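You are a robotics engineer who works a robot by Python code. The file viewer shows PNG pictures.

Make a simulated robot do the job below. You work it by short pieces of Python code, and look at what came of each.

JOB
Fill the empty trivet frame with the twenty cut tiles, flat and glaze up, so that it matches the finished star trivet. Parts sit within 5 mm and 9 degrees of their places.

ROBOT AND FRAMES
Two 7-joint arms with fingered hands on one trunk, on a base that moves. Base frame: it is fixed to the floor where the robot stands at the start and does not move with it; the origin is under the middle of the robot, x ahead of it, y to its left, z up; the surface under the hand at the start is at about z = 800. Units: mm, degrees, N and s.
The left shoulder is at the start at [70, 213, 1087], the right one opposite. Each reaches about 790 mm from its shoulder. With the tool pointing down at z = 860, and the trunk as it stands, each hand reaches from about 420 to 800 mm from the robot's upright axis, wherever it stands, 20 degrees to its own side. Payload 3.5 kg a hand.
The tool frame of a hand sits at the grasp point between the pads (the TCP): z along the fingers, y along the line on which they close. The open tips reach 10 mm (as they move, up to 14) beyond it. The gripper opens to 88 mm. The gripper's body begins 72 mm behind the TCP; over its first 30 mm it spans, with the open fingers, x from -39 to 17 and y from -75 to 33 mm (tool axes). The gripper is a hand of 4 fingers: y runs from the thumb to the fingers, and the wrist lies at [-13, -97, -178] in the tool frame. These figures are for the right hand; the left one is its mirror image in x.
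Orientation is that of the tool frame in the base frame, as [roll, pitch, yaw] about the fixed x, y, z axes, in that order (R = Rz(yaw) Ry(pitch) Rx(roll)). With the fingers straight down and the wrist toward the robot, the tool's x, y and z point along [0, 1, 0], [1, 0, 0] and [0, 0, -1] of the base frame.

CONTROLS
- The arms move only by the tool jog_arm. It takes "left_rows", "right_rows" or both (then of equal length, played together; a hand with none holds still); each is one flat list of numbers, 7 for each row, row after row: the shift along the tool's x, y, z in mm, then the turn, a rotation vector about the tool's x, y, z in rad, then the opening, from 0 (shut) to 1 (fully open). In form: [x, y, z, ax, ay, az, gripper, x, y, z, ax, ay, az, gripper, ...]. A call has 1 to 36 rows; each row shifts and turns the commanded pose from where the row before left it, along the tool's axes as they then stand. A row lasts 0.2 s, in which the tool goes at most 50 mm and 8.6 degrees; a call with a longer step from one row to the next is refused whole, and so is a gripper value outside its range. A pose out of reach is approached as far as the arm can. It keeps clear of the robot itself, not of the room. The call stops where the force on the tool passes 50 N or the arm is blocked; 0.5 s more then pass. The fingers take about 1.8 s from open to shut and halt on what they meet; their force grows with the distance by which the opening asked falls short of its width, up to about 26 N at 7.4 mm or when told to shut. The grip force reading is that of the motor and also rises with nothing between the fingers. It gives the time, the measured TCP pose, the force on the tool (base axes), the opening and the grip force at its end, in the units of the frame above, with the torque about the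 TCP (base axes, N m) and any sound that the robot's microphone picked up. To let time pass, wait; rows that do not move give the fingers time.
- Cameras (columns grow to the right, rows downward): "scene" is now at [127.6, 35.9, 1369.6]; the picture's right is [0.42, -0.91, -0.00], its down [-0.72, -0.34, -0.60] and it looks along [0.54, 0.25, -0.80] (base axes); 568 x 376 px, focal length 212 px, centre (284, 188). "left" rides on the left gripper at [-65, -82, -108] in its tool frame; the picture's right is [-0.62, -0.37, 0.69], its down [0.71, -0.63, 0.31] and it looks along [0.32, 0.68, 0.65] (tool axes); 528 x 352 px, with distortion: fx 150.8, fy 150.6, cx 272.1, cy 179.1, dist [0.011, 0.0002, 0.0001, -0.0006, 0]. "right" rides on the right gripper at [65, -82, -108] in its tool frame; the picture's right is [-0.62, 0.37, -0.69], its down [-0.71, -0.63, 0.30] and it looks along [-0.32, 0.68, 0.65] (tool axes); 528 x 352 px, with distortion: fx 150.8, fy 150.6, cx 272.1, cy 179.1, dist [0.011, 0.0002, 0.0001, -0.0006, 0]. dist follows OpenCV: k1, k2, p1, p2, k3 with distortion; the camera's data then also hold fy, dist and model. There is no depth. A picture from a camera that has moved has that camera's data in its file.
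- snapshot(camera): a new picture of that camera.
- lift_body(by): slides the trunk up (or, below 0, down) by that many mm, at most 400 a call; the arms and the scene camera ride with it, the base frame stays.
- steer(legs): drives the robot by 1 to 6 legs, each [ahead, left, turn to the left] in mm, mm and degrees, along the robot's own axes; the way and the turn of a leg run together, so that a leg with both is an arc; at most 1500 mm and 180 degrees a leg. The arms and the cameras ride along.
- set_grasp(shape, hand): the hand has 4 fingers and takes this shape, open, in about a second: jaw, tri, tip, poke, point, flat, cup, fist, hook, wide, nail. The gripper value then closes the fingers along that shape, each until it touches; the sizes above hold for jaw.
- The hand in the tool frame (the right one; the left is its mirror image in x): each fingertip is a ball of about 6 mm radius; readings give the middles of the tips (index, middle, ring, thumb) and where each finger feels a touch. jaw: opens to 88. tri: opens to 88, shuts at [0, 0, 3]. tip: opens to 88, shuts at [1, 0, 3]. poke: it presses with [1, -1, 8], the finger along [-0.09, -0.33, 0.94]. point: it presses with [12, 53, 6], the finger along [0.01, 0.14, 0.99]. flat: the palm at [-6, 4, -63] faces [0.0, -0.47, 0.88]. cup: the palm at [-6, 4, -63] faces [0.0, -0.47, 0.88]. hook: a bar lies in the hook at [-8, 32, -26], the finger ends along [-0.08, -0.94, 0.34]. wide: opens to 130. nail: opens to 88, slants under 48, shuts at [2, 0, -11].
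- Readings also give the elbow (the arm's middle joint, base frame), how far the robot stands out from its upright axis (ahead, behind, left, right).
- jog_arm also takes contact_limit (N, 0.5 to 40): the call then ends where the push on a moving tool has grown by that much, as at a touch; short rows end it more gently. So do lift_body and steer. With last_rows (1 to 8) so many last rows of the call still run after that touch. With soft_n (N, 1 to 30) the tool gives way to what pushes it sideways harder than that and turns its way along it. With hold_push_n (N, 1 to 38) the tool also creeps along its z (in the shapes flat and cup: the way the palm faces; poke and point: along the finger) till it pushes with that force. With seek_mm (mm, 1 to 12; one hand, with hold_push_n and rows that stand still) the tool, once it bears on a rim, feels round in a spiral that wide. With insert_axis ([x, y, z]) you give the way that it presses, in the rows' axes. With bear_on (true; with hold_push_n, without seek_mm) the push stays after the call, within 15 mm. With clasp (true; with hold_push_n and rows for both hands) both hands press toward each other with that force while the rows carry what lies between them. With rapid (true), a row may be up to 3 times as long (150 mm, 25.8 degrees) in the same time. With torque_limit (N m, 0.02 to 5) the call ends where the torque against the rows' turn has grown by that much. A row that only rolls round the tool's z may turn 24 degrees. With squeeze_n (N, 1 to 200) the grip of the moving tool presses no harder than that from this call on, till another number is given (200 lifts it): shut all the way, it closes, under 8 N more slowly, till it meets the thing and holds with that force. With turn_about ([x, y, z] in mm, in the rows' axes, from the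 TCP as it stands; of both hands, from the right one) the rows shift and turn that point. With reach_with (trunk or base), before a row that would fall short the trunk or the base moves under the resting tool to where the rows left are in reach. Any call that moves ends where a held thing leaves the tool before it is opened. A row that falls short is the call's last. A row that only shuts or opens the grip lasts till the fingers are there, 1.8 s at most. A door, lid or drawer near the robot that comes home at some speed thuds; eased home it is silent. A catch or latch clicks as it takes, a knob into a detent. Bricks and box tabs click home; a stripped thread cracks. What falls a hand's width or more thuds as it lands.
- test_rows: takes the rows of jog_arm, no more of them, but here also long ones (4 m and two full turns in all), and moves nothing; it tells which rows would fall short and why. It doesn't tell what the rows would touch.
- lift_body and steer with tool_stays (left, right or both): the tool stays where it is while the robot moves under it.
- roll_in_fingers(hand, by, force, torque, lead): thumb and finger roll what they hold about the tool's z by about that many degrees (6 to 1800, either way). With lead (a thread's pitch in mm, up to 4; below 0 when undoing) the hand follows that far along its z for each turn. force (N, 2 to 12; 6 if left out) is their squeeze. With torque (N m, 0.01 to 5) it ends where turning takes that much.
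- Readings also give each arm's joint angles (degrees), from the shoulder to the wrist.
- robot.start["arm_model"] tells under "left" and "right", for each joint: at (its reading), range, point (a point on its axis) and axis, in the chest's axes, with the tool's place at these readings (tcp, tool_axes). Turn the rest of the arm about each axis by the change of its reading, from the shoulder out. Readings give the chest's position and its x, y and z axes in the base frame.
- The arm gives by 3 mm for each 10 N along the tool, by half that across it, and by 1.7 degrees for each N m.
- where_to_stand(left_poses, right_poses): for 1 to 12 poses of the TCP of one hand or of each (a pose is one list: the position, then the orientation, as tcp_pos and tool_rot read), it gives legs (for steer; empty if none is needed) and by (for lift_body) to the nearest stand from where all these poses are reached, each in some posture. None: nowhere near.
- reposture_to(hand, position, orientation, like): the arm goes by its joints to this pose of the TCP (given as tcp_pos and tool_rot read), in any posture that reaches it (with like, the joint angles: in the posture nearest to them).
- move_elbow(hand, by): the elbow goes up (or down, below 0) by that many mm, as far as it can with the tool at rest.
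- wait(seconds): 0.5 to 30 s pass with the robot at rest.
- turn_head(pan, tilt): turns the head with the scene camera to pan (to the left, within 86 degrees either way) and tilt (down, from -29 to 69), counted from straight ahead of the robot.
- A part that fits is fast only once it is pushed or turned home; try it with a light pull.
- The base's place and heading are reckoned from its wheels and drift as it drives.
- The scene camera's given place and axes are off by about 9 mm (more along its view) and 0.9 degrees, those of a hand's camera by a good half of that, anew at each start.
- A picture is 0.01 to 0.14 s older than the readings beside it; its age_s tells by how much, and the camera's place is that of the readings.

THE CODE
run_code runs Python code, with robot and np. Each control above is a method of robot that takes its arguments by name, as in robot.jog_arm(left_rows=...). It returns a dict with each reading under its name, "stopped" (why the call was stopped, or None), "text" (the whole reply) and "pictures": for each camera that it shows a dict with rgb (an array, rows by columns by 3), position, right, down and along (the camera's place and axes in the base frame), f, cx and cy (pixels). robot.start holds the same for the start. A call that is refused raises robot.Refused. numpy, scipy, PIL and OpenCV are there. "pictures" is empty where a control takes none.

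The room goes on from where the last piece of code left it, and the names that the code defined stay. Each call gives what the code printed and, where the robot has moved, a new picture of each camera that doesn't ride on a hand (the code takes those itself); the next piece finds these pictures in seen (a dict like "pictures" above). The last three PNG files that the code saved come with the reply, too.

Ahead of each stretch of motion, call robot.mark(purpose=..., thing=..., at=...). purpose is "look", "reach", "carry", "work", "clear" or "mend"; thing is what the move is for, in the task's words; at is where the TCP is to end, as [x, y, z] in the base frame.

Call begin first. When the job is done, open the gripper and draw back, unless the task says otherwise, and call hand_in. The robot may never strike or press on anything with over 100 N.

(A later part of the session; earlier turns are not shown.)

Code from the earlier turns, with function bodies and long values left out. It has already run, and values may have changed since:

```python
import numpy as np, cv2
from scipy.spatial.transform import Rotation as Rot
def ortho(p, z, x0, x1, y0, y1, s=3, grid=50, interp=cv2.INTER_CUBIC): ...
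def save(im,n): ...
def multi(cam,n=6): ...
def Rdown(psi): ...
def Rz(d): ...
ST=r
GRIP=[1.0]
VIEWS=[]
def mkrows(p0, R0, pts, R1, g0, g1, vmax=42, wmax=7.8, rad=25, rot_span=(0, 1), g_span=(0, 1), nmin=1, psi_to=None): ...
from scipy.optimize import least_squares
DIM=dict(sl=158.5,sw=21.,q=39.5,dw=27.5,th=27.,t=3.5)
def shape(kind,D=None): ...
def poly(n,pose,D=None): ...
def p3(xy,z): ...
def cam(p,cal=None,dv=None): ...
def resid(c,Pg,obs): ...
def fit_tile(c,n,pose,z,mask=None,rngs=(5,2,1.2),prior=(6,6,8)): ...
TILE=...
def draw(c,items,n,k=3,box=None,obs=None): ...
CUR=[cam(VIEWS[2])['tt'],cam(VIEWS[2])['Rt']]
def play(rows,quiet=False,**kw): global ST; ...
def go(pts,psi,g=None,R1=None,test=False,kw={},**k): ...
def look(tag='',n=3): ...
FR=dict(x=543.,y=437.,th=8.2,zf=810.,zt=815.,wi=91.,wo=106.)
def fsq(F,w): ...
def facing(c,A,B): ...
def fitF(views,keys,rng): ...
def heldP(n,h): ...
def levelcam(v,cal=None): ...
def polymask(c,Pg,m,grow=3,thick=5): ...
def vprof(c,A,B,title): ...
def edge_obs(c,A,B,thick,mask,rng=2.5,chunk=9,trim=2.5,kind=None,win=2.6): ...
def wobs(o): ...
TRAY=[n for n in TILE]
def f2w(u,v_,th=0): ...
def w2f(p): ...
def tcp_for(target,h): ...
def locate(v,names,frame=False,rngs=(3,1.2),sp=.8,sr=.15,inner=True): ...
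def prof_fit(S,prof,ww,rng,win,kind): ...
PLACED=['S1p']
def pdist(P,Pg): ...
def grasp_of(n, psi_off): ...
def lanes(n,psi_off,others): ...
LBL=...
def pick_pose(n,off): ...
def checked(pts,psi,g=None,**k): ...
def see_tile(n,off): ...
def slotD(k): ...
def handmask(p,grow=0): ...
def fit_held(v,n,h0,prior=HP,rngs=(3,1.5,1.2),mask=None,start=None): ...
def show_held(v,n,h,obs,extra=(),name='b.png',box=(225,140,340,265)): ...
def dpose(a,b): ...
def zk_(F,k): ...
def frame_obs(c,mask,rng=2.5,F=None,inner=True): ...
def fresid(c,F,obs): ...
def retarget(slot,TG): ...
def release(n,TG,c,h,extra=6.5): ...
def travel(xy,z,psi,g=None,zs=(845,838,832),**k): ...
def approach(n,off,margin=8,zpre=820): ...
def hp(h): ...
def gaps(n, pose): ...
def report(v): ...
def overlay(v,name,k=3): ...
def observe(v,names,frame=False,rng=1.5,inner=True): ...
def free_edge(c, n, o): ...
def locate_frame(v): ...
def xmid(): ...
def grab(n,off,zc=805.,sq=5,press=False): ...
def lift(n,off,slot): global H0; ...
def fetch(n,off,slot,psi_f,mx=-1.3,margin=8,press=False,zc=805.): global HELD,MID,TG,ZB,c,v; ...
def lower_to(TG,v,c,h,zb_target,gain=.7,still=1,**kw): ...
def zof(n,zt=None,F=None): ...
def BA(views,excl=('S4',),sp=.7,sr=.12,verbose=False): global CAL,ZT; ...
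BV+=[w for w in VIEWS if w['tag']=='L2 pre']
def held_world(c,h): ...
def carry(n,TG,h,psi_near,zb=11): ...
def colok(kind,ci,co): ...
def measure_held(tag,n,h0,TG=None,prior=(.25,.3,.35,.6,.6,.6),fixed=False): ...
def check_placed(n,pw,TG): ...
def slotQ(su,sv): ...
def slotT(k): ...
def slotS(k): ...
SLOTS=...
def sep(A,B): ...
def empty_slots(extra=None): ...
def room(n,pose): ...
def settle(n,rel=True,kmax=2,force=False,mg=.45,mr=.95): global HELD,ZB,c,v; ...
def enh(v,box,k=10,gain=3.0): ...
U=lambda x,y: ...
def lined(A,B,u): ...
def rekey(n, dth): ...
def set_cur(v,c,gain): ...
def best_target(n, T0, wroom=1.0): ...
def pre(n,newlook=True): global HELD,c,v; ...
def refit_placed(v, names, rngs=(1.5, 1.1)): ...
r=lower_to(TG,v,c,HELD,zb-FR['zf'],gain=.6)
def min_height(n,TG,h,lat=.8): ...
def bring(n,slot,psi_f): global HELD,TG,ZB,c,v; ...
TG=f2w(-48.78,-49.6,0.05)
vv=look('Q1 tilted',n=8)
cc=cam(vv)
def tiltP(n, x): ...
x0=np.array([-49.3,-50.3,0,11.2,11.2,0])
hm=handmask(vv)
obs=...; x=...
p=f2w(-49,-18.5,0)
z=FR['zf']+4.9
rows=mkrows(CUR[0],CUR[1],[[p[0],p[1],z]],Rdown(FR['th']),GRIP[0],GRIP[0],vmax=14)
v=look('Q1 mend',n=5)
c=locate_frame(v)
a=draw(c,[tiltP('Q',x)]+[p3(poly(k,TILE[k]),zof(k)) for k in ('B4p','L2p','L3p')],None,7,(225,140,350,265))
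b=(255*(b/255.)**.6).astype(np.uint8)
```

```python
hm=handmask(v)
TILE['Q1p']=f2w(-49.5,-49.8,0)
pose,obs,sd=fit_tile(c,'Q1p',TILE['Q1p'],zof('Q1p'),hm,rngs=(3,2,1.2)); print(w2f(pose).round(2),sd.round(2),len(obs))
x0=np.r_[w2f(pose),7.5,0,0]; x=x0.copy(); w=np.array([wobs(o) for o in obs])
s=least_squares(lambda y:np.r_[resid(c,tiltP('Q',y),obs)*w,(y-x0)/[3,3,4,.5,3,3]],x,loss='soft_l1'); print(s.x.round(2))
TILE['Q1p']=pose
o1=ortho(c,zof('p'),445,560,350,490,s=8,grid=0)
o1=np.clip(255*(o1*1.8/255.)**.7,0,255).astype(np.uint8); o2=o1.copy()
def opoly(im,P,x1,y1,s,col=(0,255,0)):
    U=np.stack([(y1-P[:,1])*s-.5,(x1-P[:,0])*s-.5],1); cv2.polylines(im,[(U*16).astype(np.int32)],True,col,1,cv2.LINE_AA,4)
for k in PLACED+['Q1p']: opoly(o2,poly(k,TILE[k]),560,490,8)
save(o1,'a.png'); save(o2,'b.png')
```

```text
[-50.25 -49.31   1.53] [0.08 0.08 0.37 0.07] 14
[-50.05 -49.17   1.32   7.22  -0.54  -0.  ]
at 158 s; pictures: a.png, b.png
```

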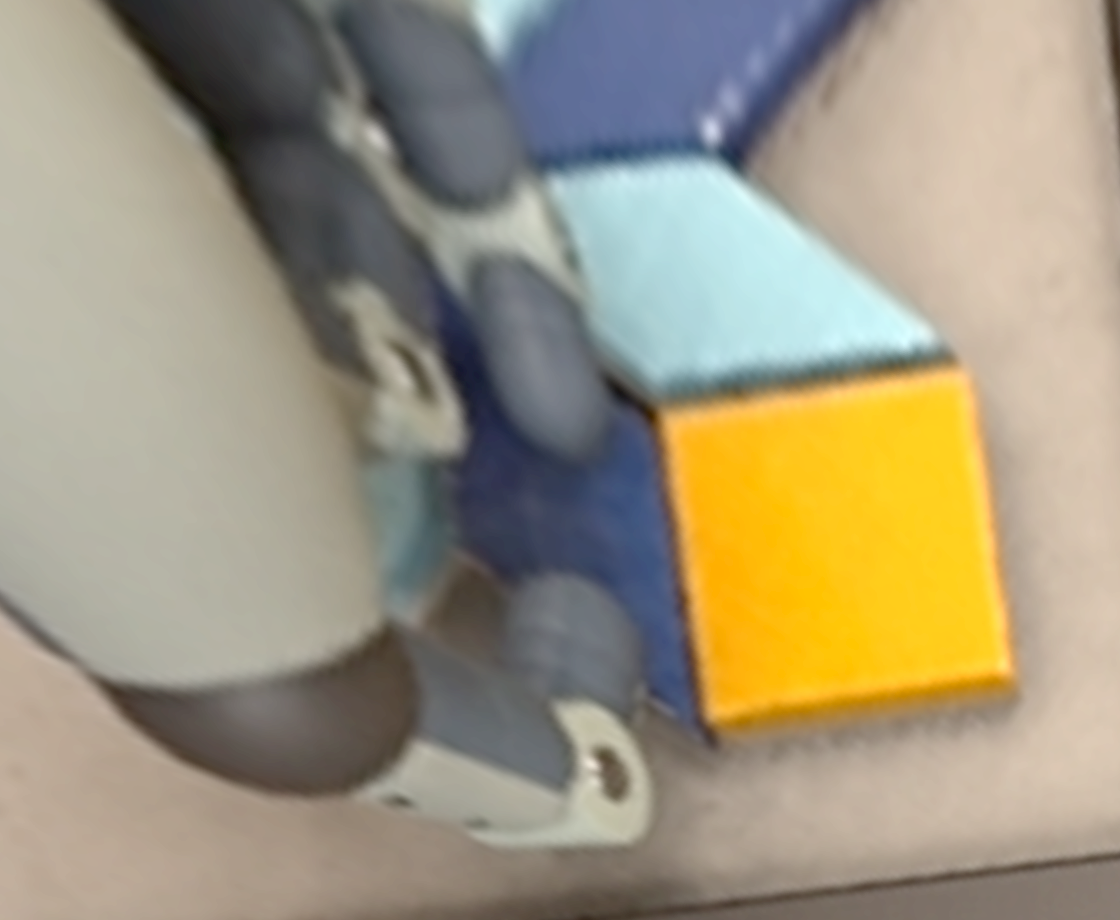

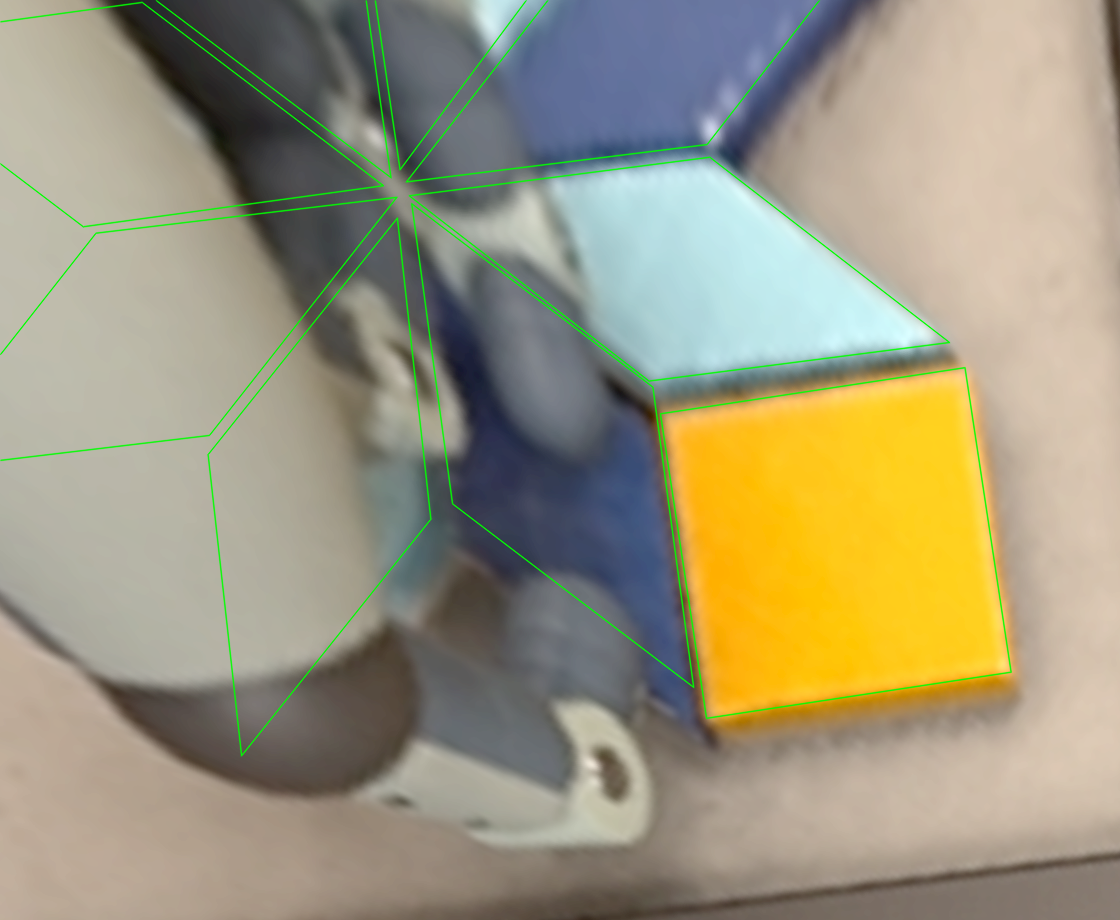

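```python
print([w['tag'] for w in VIEWS[-12:]])
ims=[]
for w in [w for w in VIEWS[-12:] if w['tag'] in ('B4 released','Q1 pre','Q1 released','Q1 mend')]:
    o1=ortho(cam(w),zof('p'),445,560,360,500,s=6,grid=0); o1=np.clip(255*(o1*2.0/255.)**.7,0,255).astype(np.uint8)
    for k in PLACED: opoly(o1,poly(k,TILE[k]),560,500,6)
    cv2.putText(o1,w['tag'],(10,25),0,.8,(255,0,0),2); ims.append(o1)
while len(ims)<4: ims.append(ims[0]*0)
save(np.vstack([np.hstack(ims[:2]),np.hstack(ims[2:4])]),'a.png')
sc=multi('scene',8); im=sc['rgb'][180:260,110:210]
save(cv2.resize(np.clip(255*(im*1.5/255.)**.8,0,255).astype(np.uint8),None,fx=10,fy=10,interpolation=cv2.INTER_CUBIC),'b.png')
```

```text
['B4 lifted', 'B4 pre', 'B4 low', 'B4 low', 'B4 released', 'Q1 above', 'Q1 lifted', 'Q1 pre', 'Q1 low', 'Q1 released', 'Q1 tilted', 'Q1 mend']
at 158 s; pictures: a.png, b.png
```

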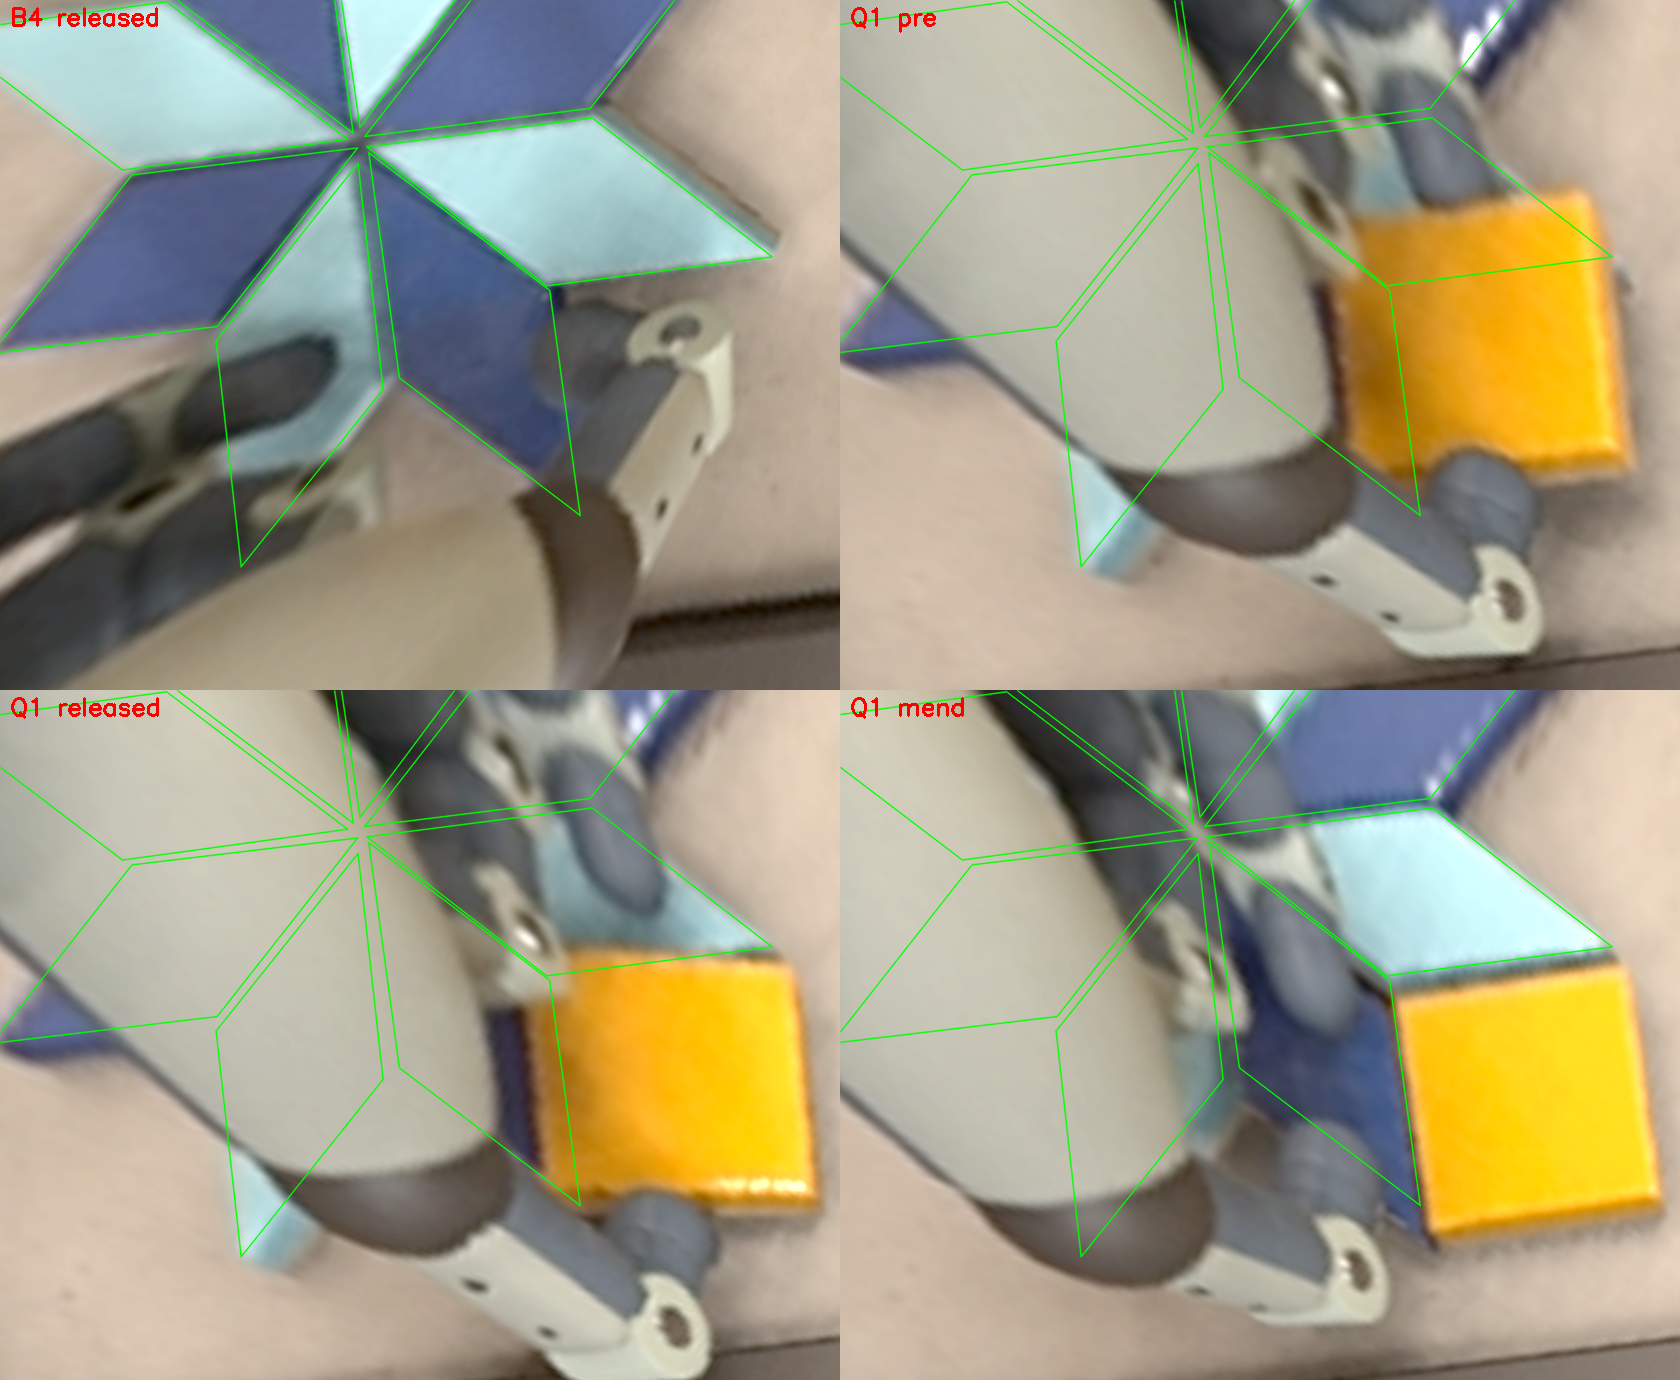

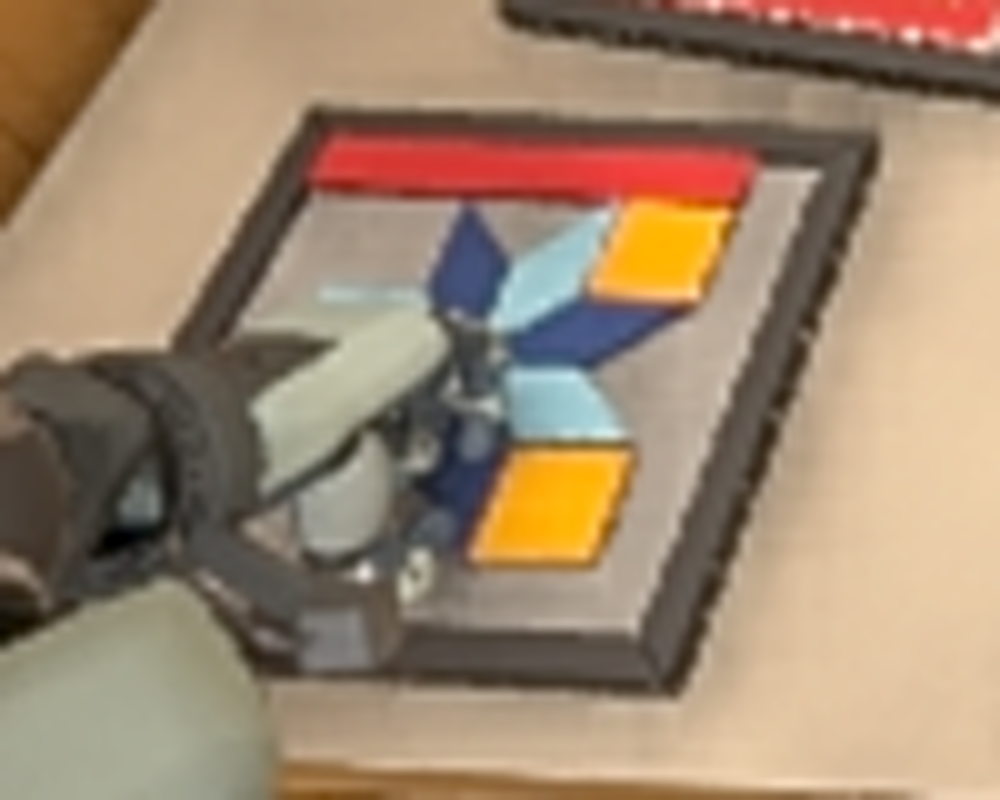

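```python
PLACED.append('Q1p')
def uvpix(px,py,x1,y1,s): return w2f(np.array([x1-(py+.5)/s,y1-(px+.5)/s,FR['th']]))[:2]
for nm,(px,py) in dict(corner=(655,415),e1=(480,563),e2=(645,700),e3=(700,735)).items(): print(nm,uvpix(px,py,560,490,8).round(1))
for tr in [(-38.3,-15.2,113),(-39,-14.8,113)]:
    pose,obs,sd=fit_tile(c,'B4p',f2w(*tr),zof('B4p'),hm,rngs=(2,1.2),prior=(1.5,1,1.5)); print(w2f(pose).round(2),sd.round(2),[(o['e'],round(o['t'],2)) for o in obs])
a=draw(c,[p3(poly('B4p',pose),zof('B4p'))],None,12,(245,170,310,230),obs); b=enh(c,(245,170,310,230),12,3.)
save(np.hstack([np.clip(255*(a*3/255.)**.8,0,255).astype(np.uint8),b]),'a.png')
print(gaps('B4',pose))
for du in (3,3.5,4,4.5): print(du,gaps('B4',f2w(*(w2f(pose)+[du,0,0]))),room('B4',f2w(*(w2f(pose)+[du,0,0]))))
```

```text
corner [-31.7 -28.9]
e1 [-47.3  -4.9]
e2 [-66.9 -23.3]
e3 [-72.  -29.6]
[-36.91 -13.36 112.81] [0.91 0.35 1.19 0.17] [(0, np.float64(0.19)), (1, np.float64(0.42)), (1, np.float64(0.71))]
[-37.17 -13.4  112.86] [1.07 0.33 1.04 0.26] [(0, np.float64(0.19)), (1, np.float64(0.26)), (1, np.float64(0.44)), (1, np.float64(0.73))]
{'L2p': 4.3, 'B1p': 4.9, 'B3p': 2.8, 'L3p': -0.1, 'Q1p': 2.8}
3 {'L1p': 4.2, 'B2p': 3.5, 'L2p': 2.2, 'B1p': 2.7, 'L4p': 3.0, 'B3p': 0.7, 'L3p': -0.1, 'Q1p': 2.8} {'Tt2': 1.3}
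3.5 {'L1p': 3.8, 'B2p': 3.1, 'L2p': 1.9, 'B1p': 2.4, 'L4p': 2.5, 'B3p': 0.3, 'L3p': -0.1, 'Q1p': 2.8} {'Tt2': 1.7}
4 {'L1p': 3.5, 'B2p': 2.7, 'L2p': 1.5, 'B1p': 2.0, 'L4p': 2.0, 'B3p': -0.0, 'L3p': -0.1, 'Q1p': 2.8} {'Tt2': 2.1}
4.5 {'L1p': 3.1, 'B2p': 2.4, 'L2p': 1.1, 'B1p': 1.6, 'L4p': 1.5, 'B3p': -0.4, 'L3p': -0.1, 'Q1p': 2.8} {'Tt2': 2.4}
at 158 s; pictures: a.png
```

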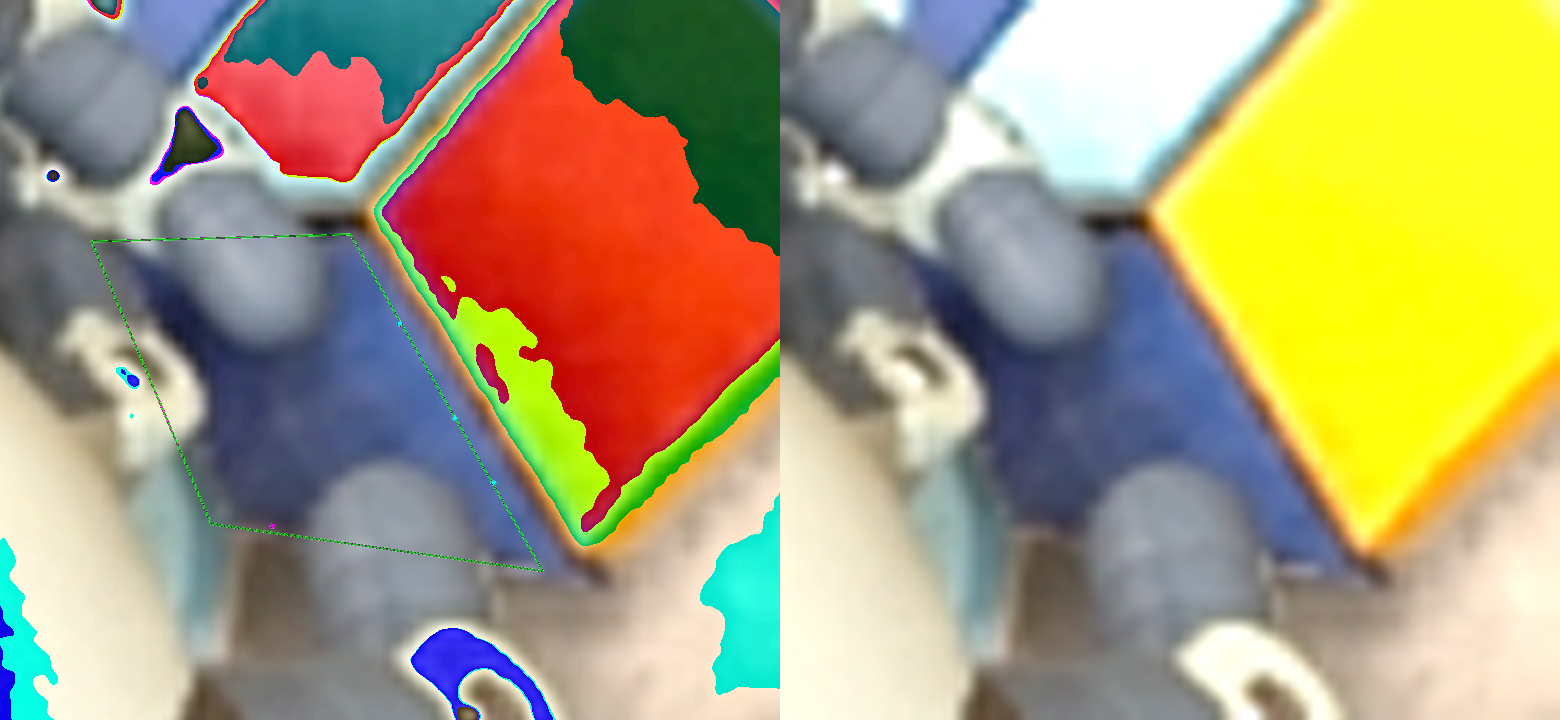

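```python
TILE['B4p']=f2w(-39.5,-16,113)
CUR[:]=[c['tt'],c['Rt']]; g=GRIP[0]
p=f2w(-44,-17.2,0)
robot.mark(purpose='mend',thing=LBL['B'],at=[float(p[0]),float(p[1]),815.5])
r=play([[0,0,0,0,0,0,g]]*3+[[.6,2.3,0,0,0,0,g]]*2,hold_push_n=2); print(r.get('left_touch'))
v=look('B4 slid',n=5); v['mask']=handmask(v); c=locate(v,[k for k in PLACED if k not in('B4p','Q1p')],True,rngs=(4,1.3))
print(w2f(np.r_[c['tt'][:2],7]),c['tt'][2]-FR['zf'])
def oview(c,box=(445,560,350,490),s=7,gain=1.8,extra=()):
    o1=ortho(c,zof('p'),*box,s=s,grid=0); o1=np.clip(255*(o1*gain/255.)**.7,0,255).astype(np.uint8); o2=o1.copy()
    for k in PLACED: opoly(o2,poly(k,TILE[k]),box[1],box[3],s)
    for P in extra: opoly(o2,P,box[1],box[3],s,(255,0,0))
    return np.hstack([o1,o2])
TILE['B4p']=f2w(-35,-15,113)
save(oview(c),'a.png')
```

```text
t 159.2 stop None pos [494.2, 419.3, 815.0] rot [179.8, -0.2, 96.9] F [-0.1, -1.1, 3.6] gap 17.3 gf 0.0 tips [-1.7, 13.8, -10.9] [-2.0, -14.9, -12.0]
[[-5.2, 11.2, -5.4], None, None, None]
 loc B4 slid dv [ 0.31 -0.8  -1.54 -0.05  0.14  0.01] sd [0.1  0.05 0.16] rms 0.42 n 59 | tcp [492.86 417.9  814.95] psi 6.95 vs cmd [-1.45 -0.29 -0.05]
[-45.53284598 -17.26202077  -0.07842262] 2.4832742361907094
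at 159 s; pictures: scene, a.png
```

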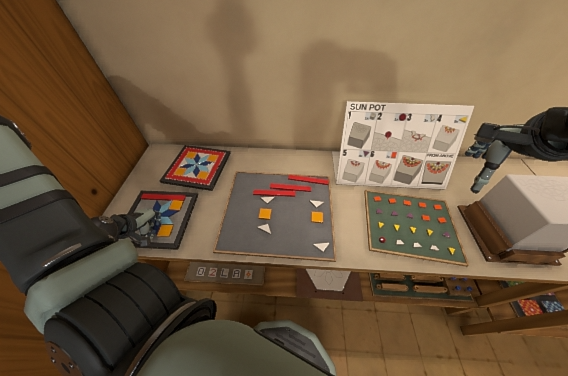

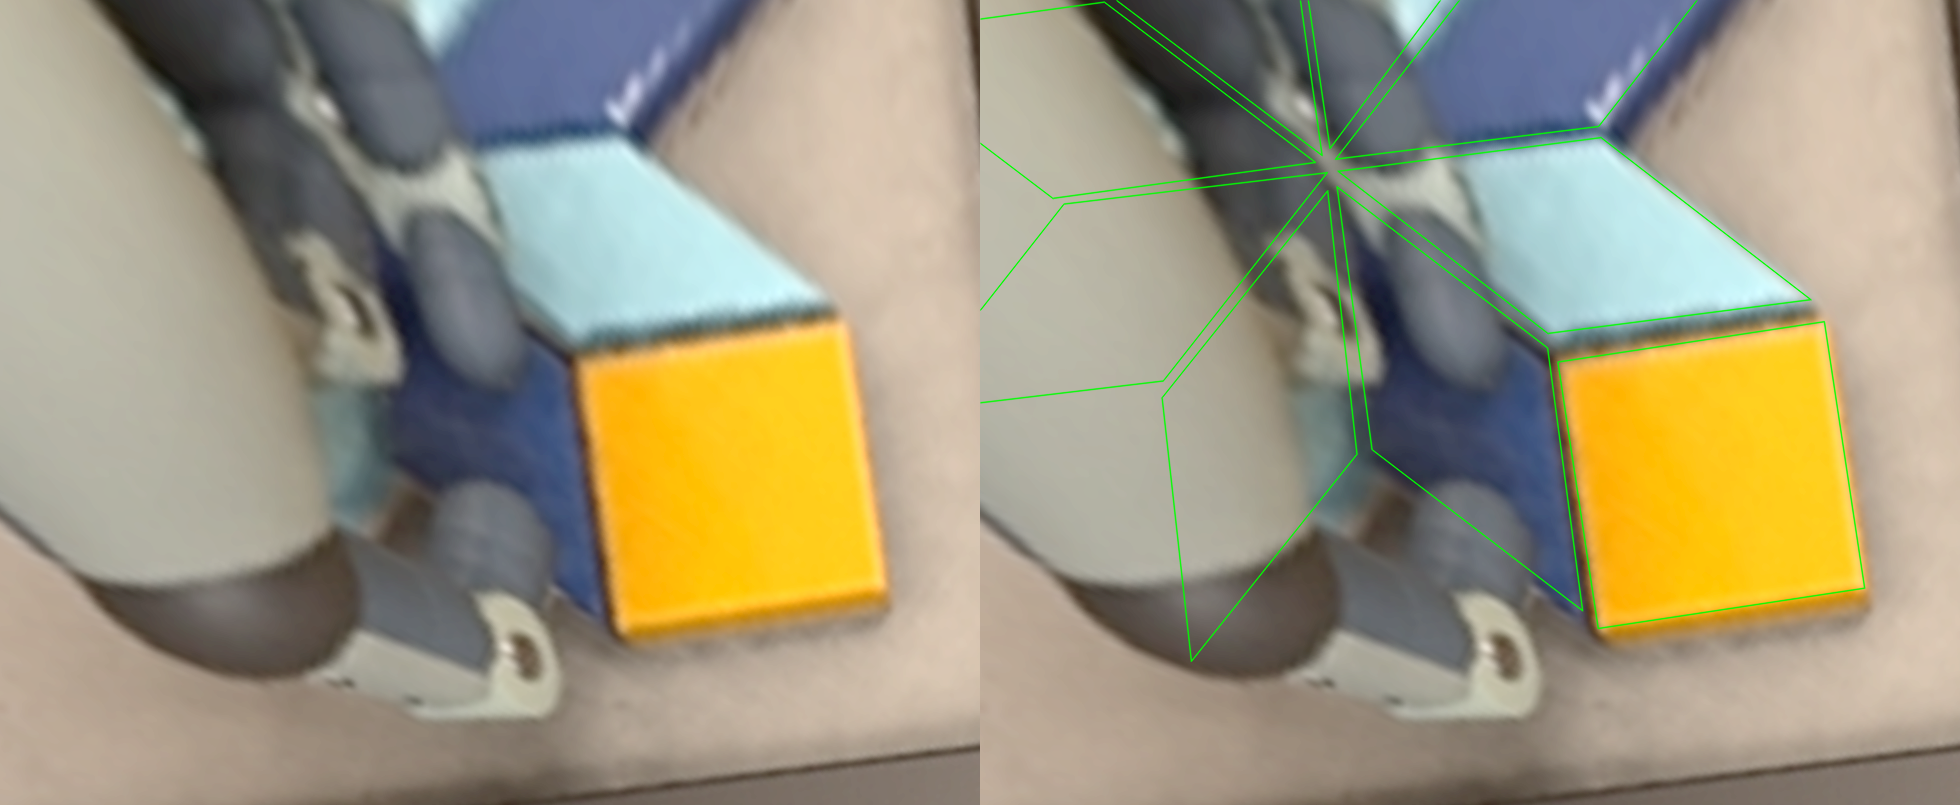

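```python
CUR[:]=[c['tt'],c['Rt']]
r=play([[.3,.7,0,0,0,0,g],[0,0,-3.5,0,0,0,g]]); print(r.get('left_touch'))
v=look('B4 slid2',n=5); v['mask']=handmask(v); c=locate(v,[k for k in PLACED if k not in('B4p','Q1p')],True,rngs=(4,1.3))
print(w2f(np.r_[c['tt'][:2],7]),c['tt'][2]-FR['zf'])
refit_placed(v,['Q1p','L2p'])
save(oview(c),'a.png')
```

```text
t 160.1 stop None pos [496.1, 419.5, 818.1] rot [179.9, -0.2, 96.8] F [-0.5, -0.1, -0.8] gap 17.3 gf 0.2 tips [-1.5, 14.8, -10.7] [-2.0, -14.9, -12.0]
None
 loc B4 slid2 dv [ 0.86  0.17 -0.27 -0.01  0.02 -0.02] sd [0.09 0.06 0.16] rms 0.36 n 61 | tcp [494.77 418.76 817.58] psi 6.92 vs cmd [ 1.26  0.48 -0.87]
[-43.52955729 -16.64670732  -0.07842262] 5.112778004788424
   Q1p [-50.32 -49.1    1.58] chg [-0.07  0.2   0.04] 12 [0, 2, 3]
   L2p [-13.93 -34.07 -22.19] chg [-0.06  0.06  0.08] 3 [3]
at 160 s; pictures: scene, a.png
```

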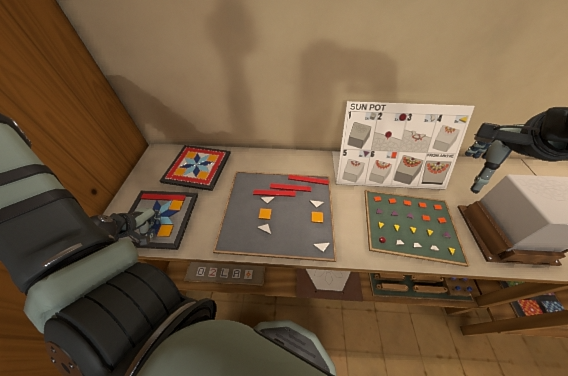

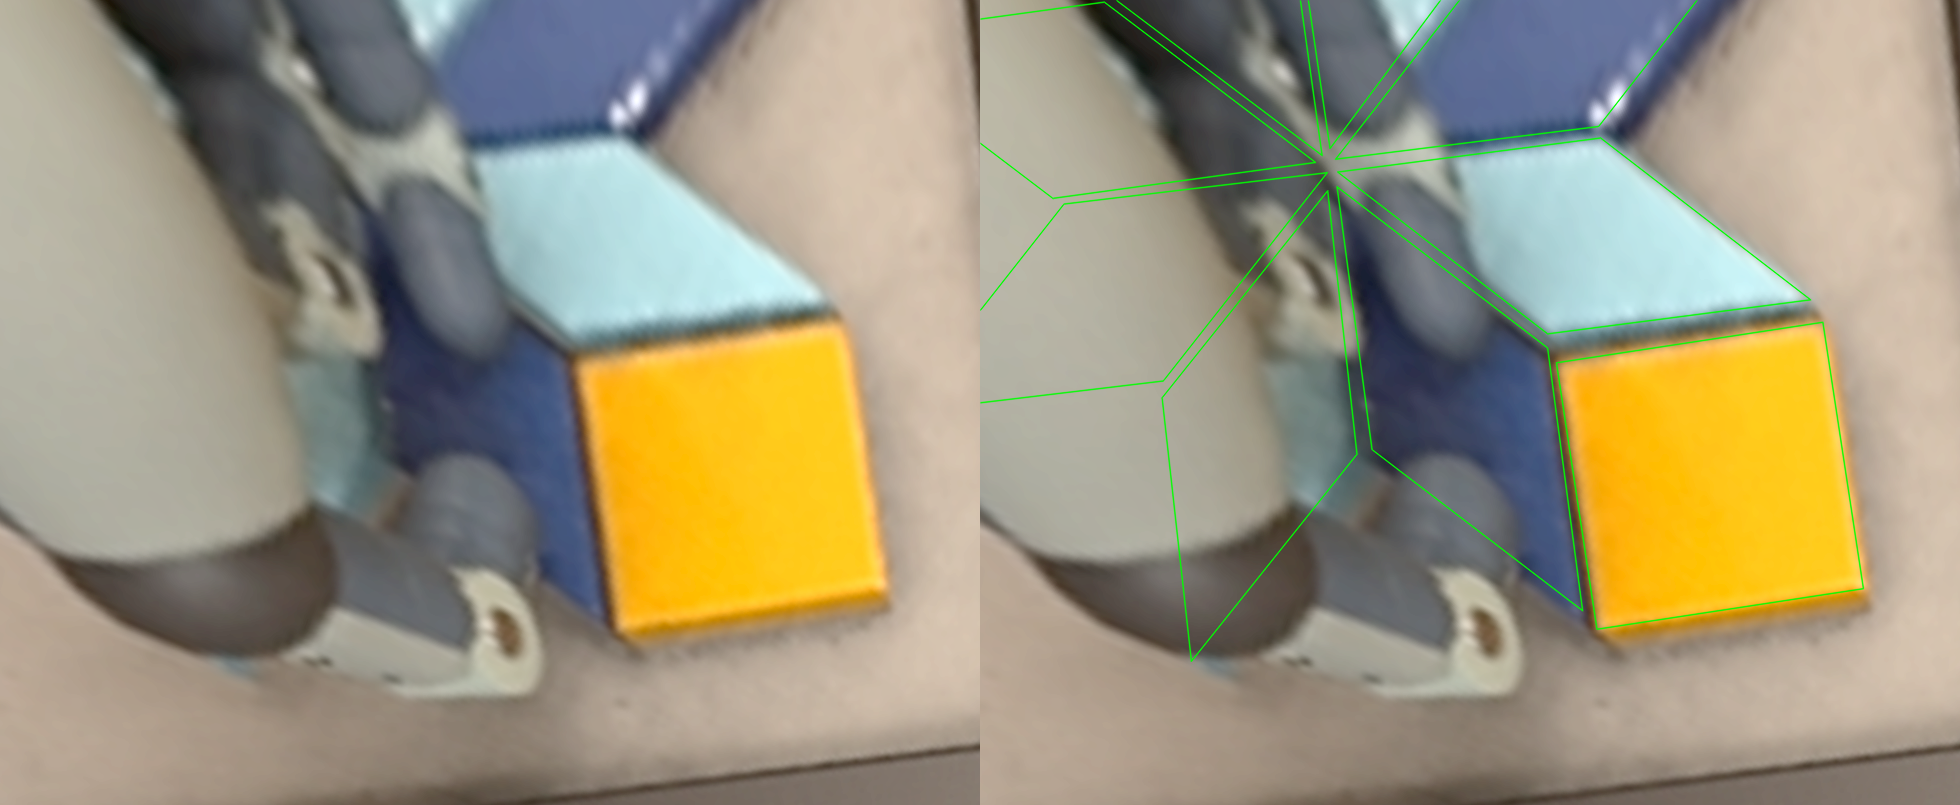

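```python
TILE['B4p']=f2w(-36.2,-15.3,113); BV.append(v); CUR[:]=[c['tt'],c['Rt']]
rekey('Q2',-90); print(TILE['Q2'],lanes('Q2',0,TRAY))
T=f2w(*SLOTS['QFL']); print(gaps('Q2',T),room('Q2',T))
T=f2w(*SLOTS['QNL']); print(gaps('Q2',T),room('Q2',T))
```

```text
[613.18430232  81.4657038  -85.78513916] (np.float64(-85.8), [(45, ''), (45, '')])
{'S1p': 2.0, 'B1p': 1.5, 'L4p': 2.0} {'Ss1': 2.1}
{'B3p': 2.3, 'L3p': 1.8} {'Ss1': 2.1, 'Ss2': 2.1}
at 160 s; pictures: none, as the robot has not moved
```

```python
fetch('Q2',0,SLOTS['QFL'],0,mx=-1.2,zc=805.1)
```

```text
t 163.7 stop None pos [615.8, 82.6, 820.9] rot [179.8, 0.1, 4.3] F [-0.5, 0.1, 0.1] gap 46.9 gf 0.2 tips [-1.0, 28.9, -11.0] [-0.4, -30.0, -11.3]
  rows 16 ztr 845 bow 0 q [118.2, 27.3, -11.2, 101.1, -35.9, -16.9, -89.6] elbow [513.3, 207.7, 1264.7]
 loc Q2 above dv [ 0.98  0.53 -0.3   0.03  0.    0.16] sd [0.14 0.18 0.19] rms 0.73 n 55 | tcp [614.46  81.33 821.15] psi -85.64 vs cmd [0.05 0.27 1.15]
 tile Q2 [613.12  81.68 -85.25] moved [-0.06  0.22  0.53] sd [0.15 0.16 0.77 0.18] 10
t 166.1 stop None pos [614.7, 82.2, 803.8] rot [179.9, -0.5, 4.8] F [0.3, 0.0, 0.7] gap 35.3 gf 4.7 tips [-0.6, 22.3, -11.2] [-1.4, -24.0, -12.4]
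  touch [[-0.2, 19.4, -10.4], None, None, [-1.0, -20.3, -11.1]]
t 167.2 stop None pos [614.3, 81.4, 821.6] rot [179.9, -0.5, 4.8] F [0.1, 0.0, -0.4] gap 34.8 gf 5.3 tips [-0.6, 22.3, -11.2] [-1.4, -24.0, -12.4]
  touch [[-0.8, 18.4, -11.3], None, None, [-1.7, -19.3, -10.8]]
 held [-0.25 -1.86 11.12 -0.65 -1.34  2.35] sd [0.35 0.34 0.51 1.23 0.6  1.07 0.22] 10
 loc Q2 lifted dv [-0.89  0.66  0.33  0.05 -0.04  0.06] sd [0.16 0.22 0.2 ] rms 0.73 n 43 | tcp [614.1   82.25 821.48] psi -85.09 vs cmd [-0.26  0.96  0.38]
 release height (7.3, 'index S1p') psi 7.731029358833107
t 170.8 stop None pos [582.9, 497.7, 819.7] rot [179.9, 0.0, 97.5] F [0.5, 0.5, 0.0] gap 34.8 gf 5.2 tips [-0.6, 22.3, -11.2] [-1.4, -24.0, -12.4]
  rows 16 ztr 845 bow 0 q [148.0, 64.5, -56.2, 86.9, -29.8, 0.3, -46.5] elbow [382.2, 388.1, 1243.2]
  touch [[-0.8, 18.6, -11.3], None, None, [-0.6, -18.4, -10.8]]
 lifted [-0.25 -1.86 11.12 -0.65 -1.34  2.35] 
 loose  [-0.19 -2.06 11.4  -1.2   0.15  0.37] [0.34 0.28 0.54 0.8  1.24 0.58 0.08] 10 
 tight  [-0.22 -2.02 11.32 -0.8  -0.55  0.95] 0.14
 loc Q2 pre dv [ 0.75 -0.18  0.02  0.07 -0.03 -0.02] sd [0.06 0.05 0.07] rms 0.66 n 130 | tcp [581.   497.32 819.81] psi 7.55 vs cmd [ 2.44  0.2  -1.54]
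 in frame [51.45 48.62 -0.53] bottom over floor 11.2 off target [ 2.69 -0.14 -0.53]
at 171 s; pictures: scene, a.png, b.png
```

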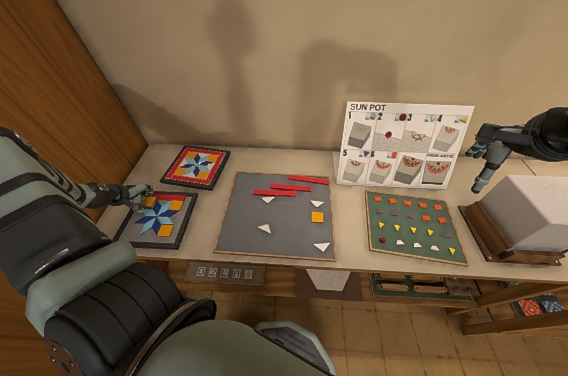

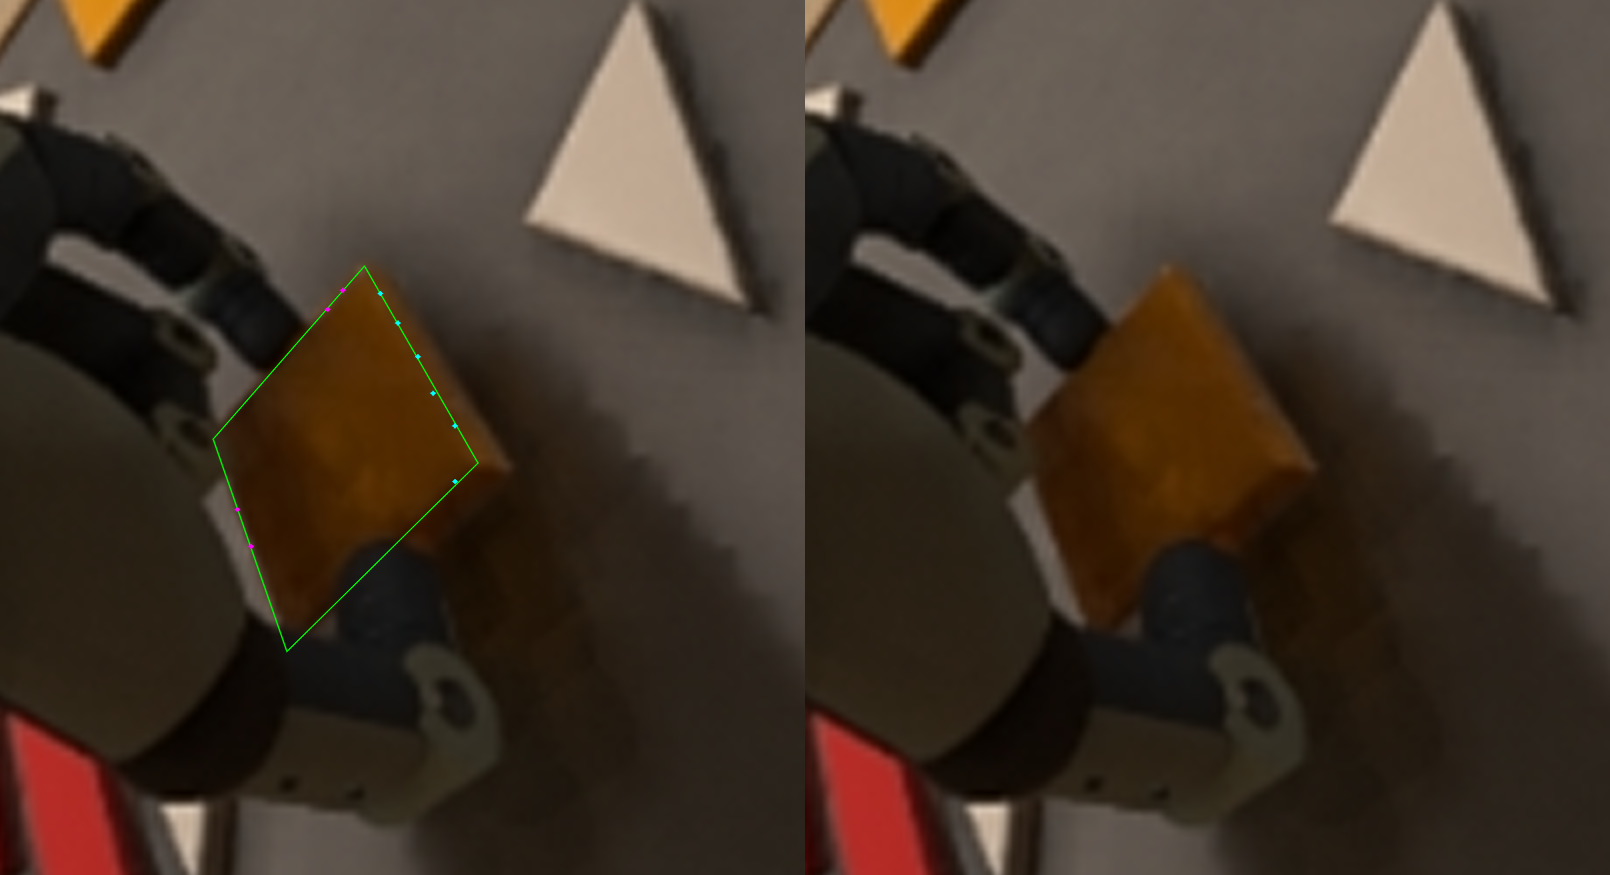

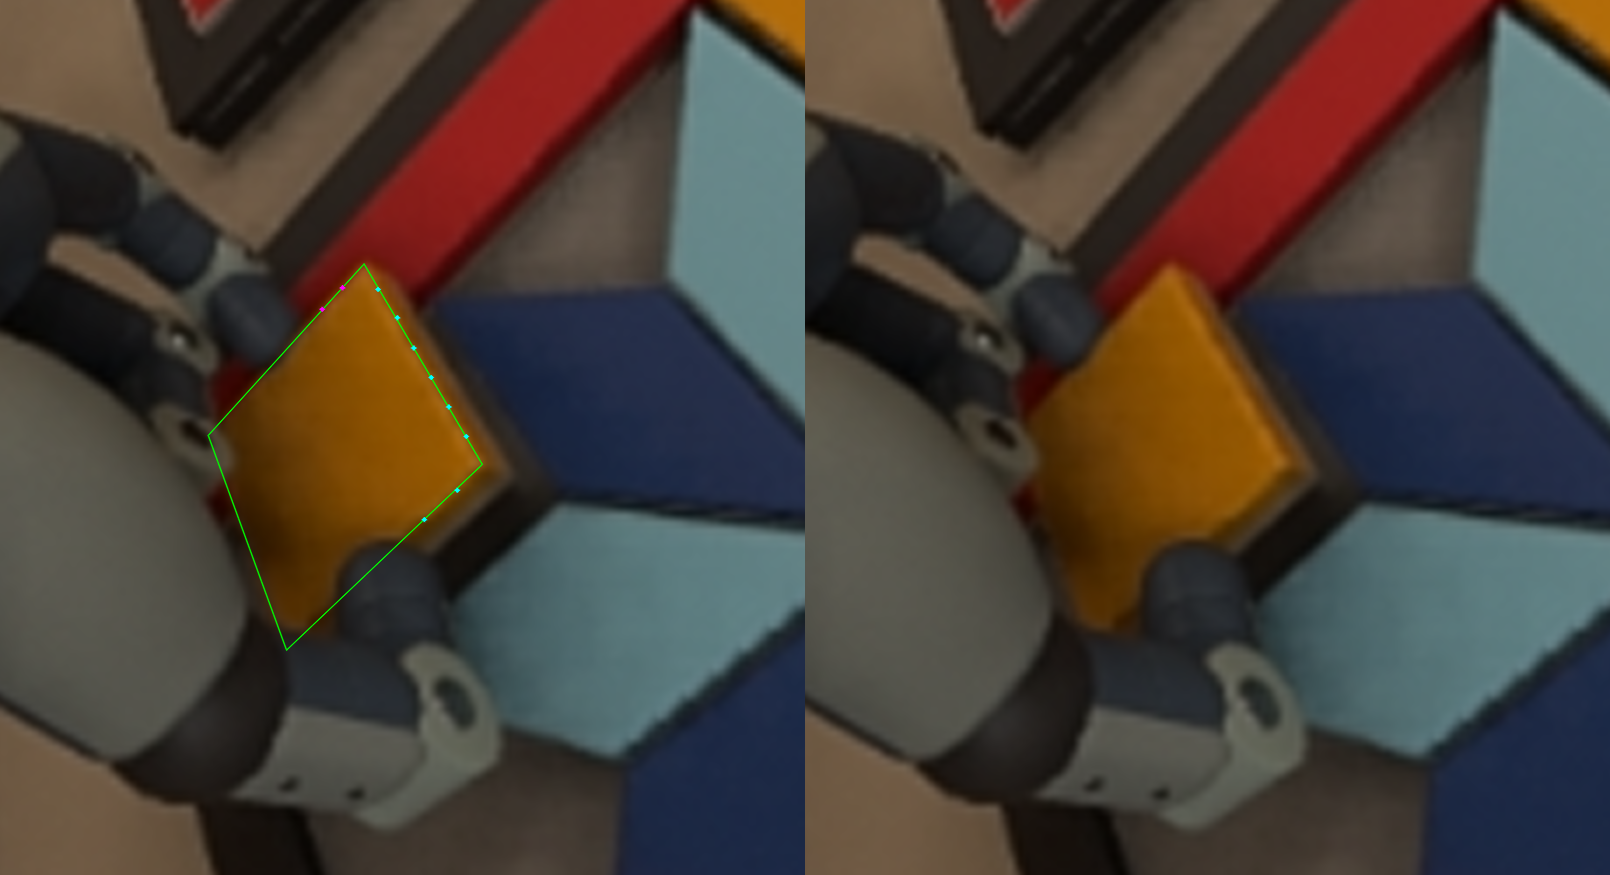

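```python
refit_placed(v,['S1p','B1p','L4p','B3p'])
TG=best_target('Q2',TG); print(w2f(TG))
ok=settle('Q2',mg=.9,kmax=3); print(ok)
```

```text
S1p [80.29  9.98 -0.02] chg [ 0.05 -0.   -0.02] 18 [0, 2, 3]
   B1p [ 34.01  14.11 -66.76] chg [-0.02 -0.02 -0.13] 4 [0, 1]
   L4p [ 14.04  33.89 -21.95] chg [ 0.01  0.11 -0.16] 4 [0, 1]
   B3p [-14.08  32.95  22.75] chg [-0.24  0.74  0.53] 11 [0, 1]
 target shift [-0.01  0.32  0.06] gaps {'S1p': 2.0, 'B1p': 1.9, 'L4p': 2.0} room {'Ss1': 1.7}
[48.7487381  49.08489319  0.0555283 ]
 release height 7.6 index S1p
t 171.4 stop None pos [579.9, 496.3, 817.1] rot [180.0, 0.0, 98.0] F [0.1, 0.1, -0.5] gap 34.8 gf 4.9 tips [-0.6, 22.3, -11.2] [-1.4, -24.0, -12.4]
 loc Q2 low dv [-0.73  0.49  0.01  0.03 -0.04 -0.04] sd [0.06 0.05 0.06] rms 0.64 n 133 | tcp [578.56 496.31 817.86] psi 8.08 vs cmd [ 0.32 -1.14  1.04]
 held [-0.21 -2.04 11.36 -1.01 -0.19  0.62] chg [-0.    0.    0.02 -0.03]  rms 0.06 10 in frame [48.94 47.92 -0.  ] bottom over floor 9.25 ('off target', array([ 0.19, -1.17, -0.06]))
  gaps {'S1p': 1.9, 'B1p': 0.8, 'L4p': 2.2} room {'Tt0': 2.2}
t 172.1 stop None pos [579.7, 499.0, 816.7] rot [-179.6, 0.1, 98.0] F [-0.4, 0.0, 0.1] gap 34.8 gf 5.7 tips [-0.6, 22.3, -11.2] [-1.4, -24.0, -12.4]
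 loc Q2 low dv [ 0.29  0.66  0.72  0.13 -0.08 -0.05] sd [0.06 0.05 0.06] rms 0.56 n 131 | tcp [578.85 497.56 817.37] psi 8.06 vs cmd [0.63 0.12 0.76]
 held [-0.21 -2.04 11.37 -1.03 -0.19  0.59] chg [ 0.   -0.    0.03 -0.07]  rms 0.05 10 in frame [49.44 49.13 -0.05] bottom over floor 8.77 ('off target', array([ 0.69,  0.04, -0.1 ]))
  gaps {'S1p': 1.3, 'B1p': 2.0, 'L4p': 2.7} room {'Ss1': 1.7}
t 173.5 stop None pos [579.7, 499.2, 816.9] rot [-179.6, 0.0, 98.0] F [0.7, 0.7, -0.1] gap 45.8 gf 0.1 tips [0.3, 29.0, -10.8] [0.5, -30.3, -11.0]
 loc Q2 released dv [ 0.07  0.8   0.45  0.11 -0.11 -0.03] sd [0.06 0.05 0.07] rms 0.58 n 127 | tcp [578.7  497.85 817.28] psi 8.09 vs cmd [-0.15  0.29 -0.09]
 placed Q2p [49.55 50.73  0.32] off target [0.8  1.65 0.26] vs held [0.11 1.61 0.37] sd [0.5  0.19 0.79 0.08] 4
  gaps {'S1p': 1.1, 'B1p': 3.7, 'L4p': 3.0} room {'Ss1': 0.0}
True
at 174 s; pictures: scene, b.png, c.png
```

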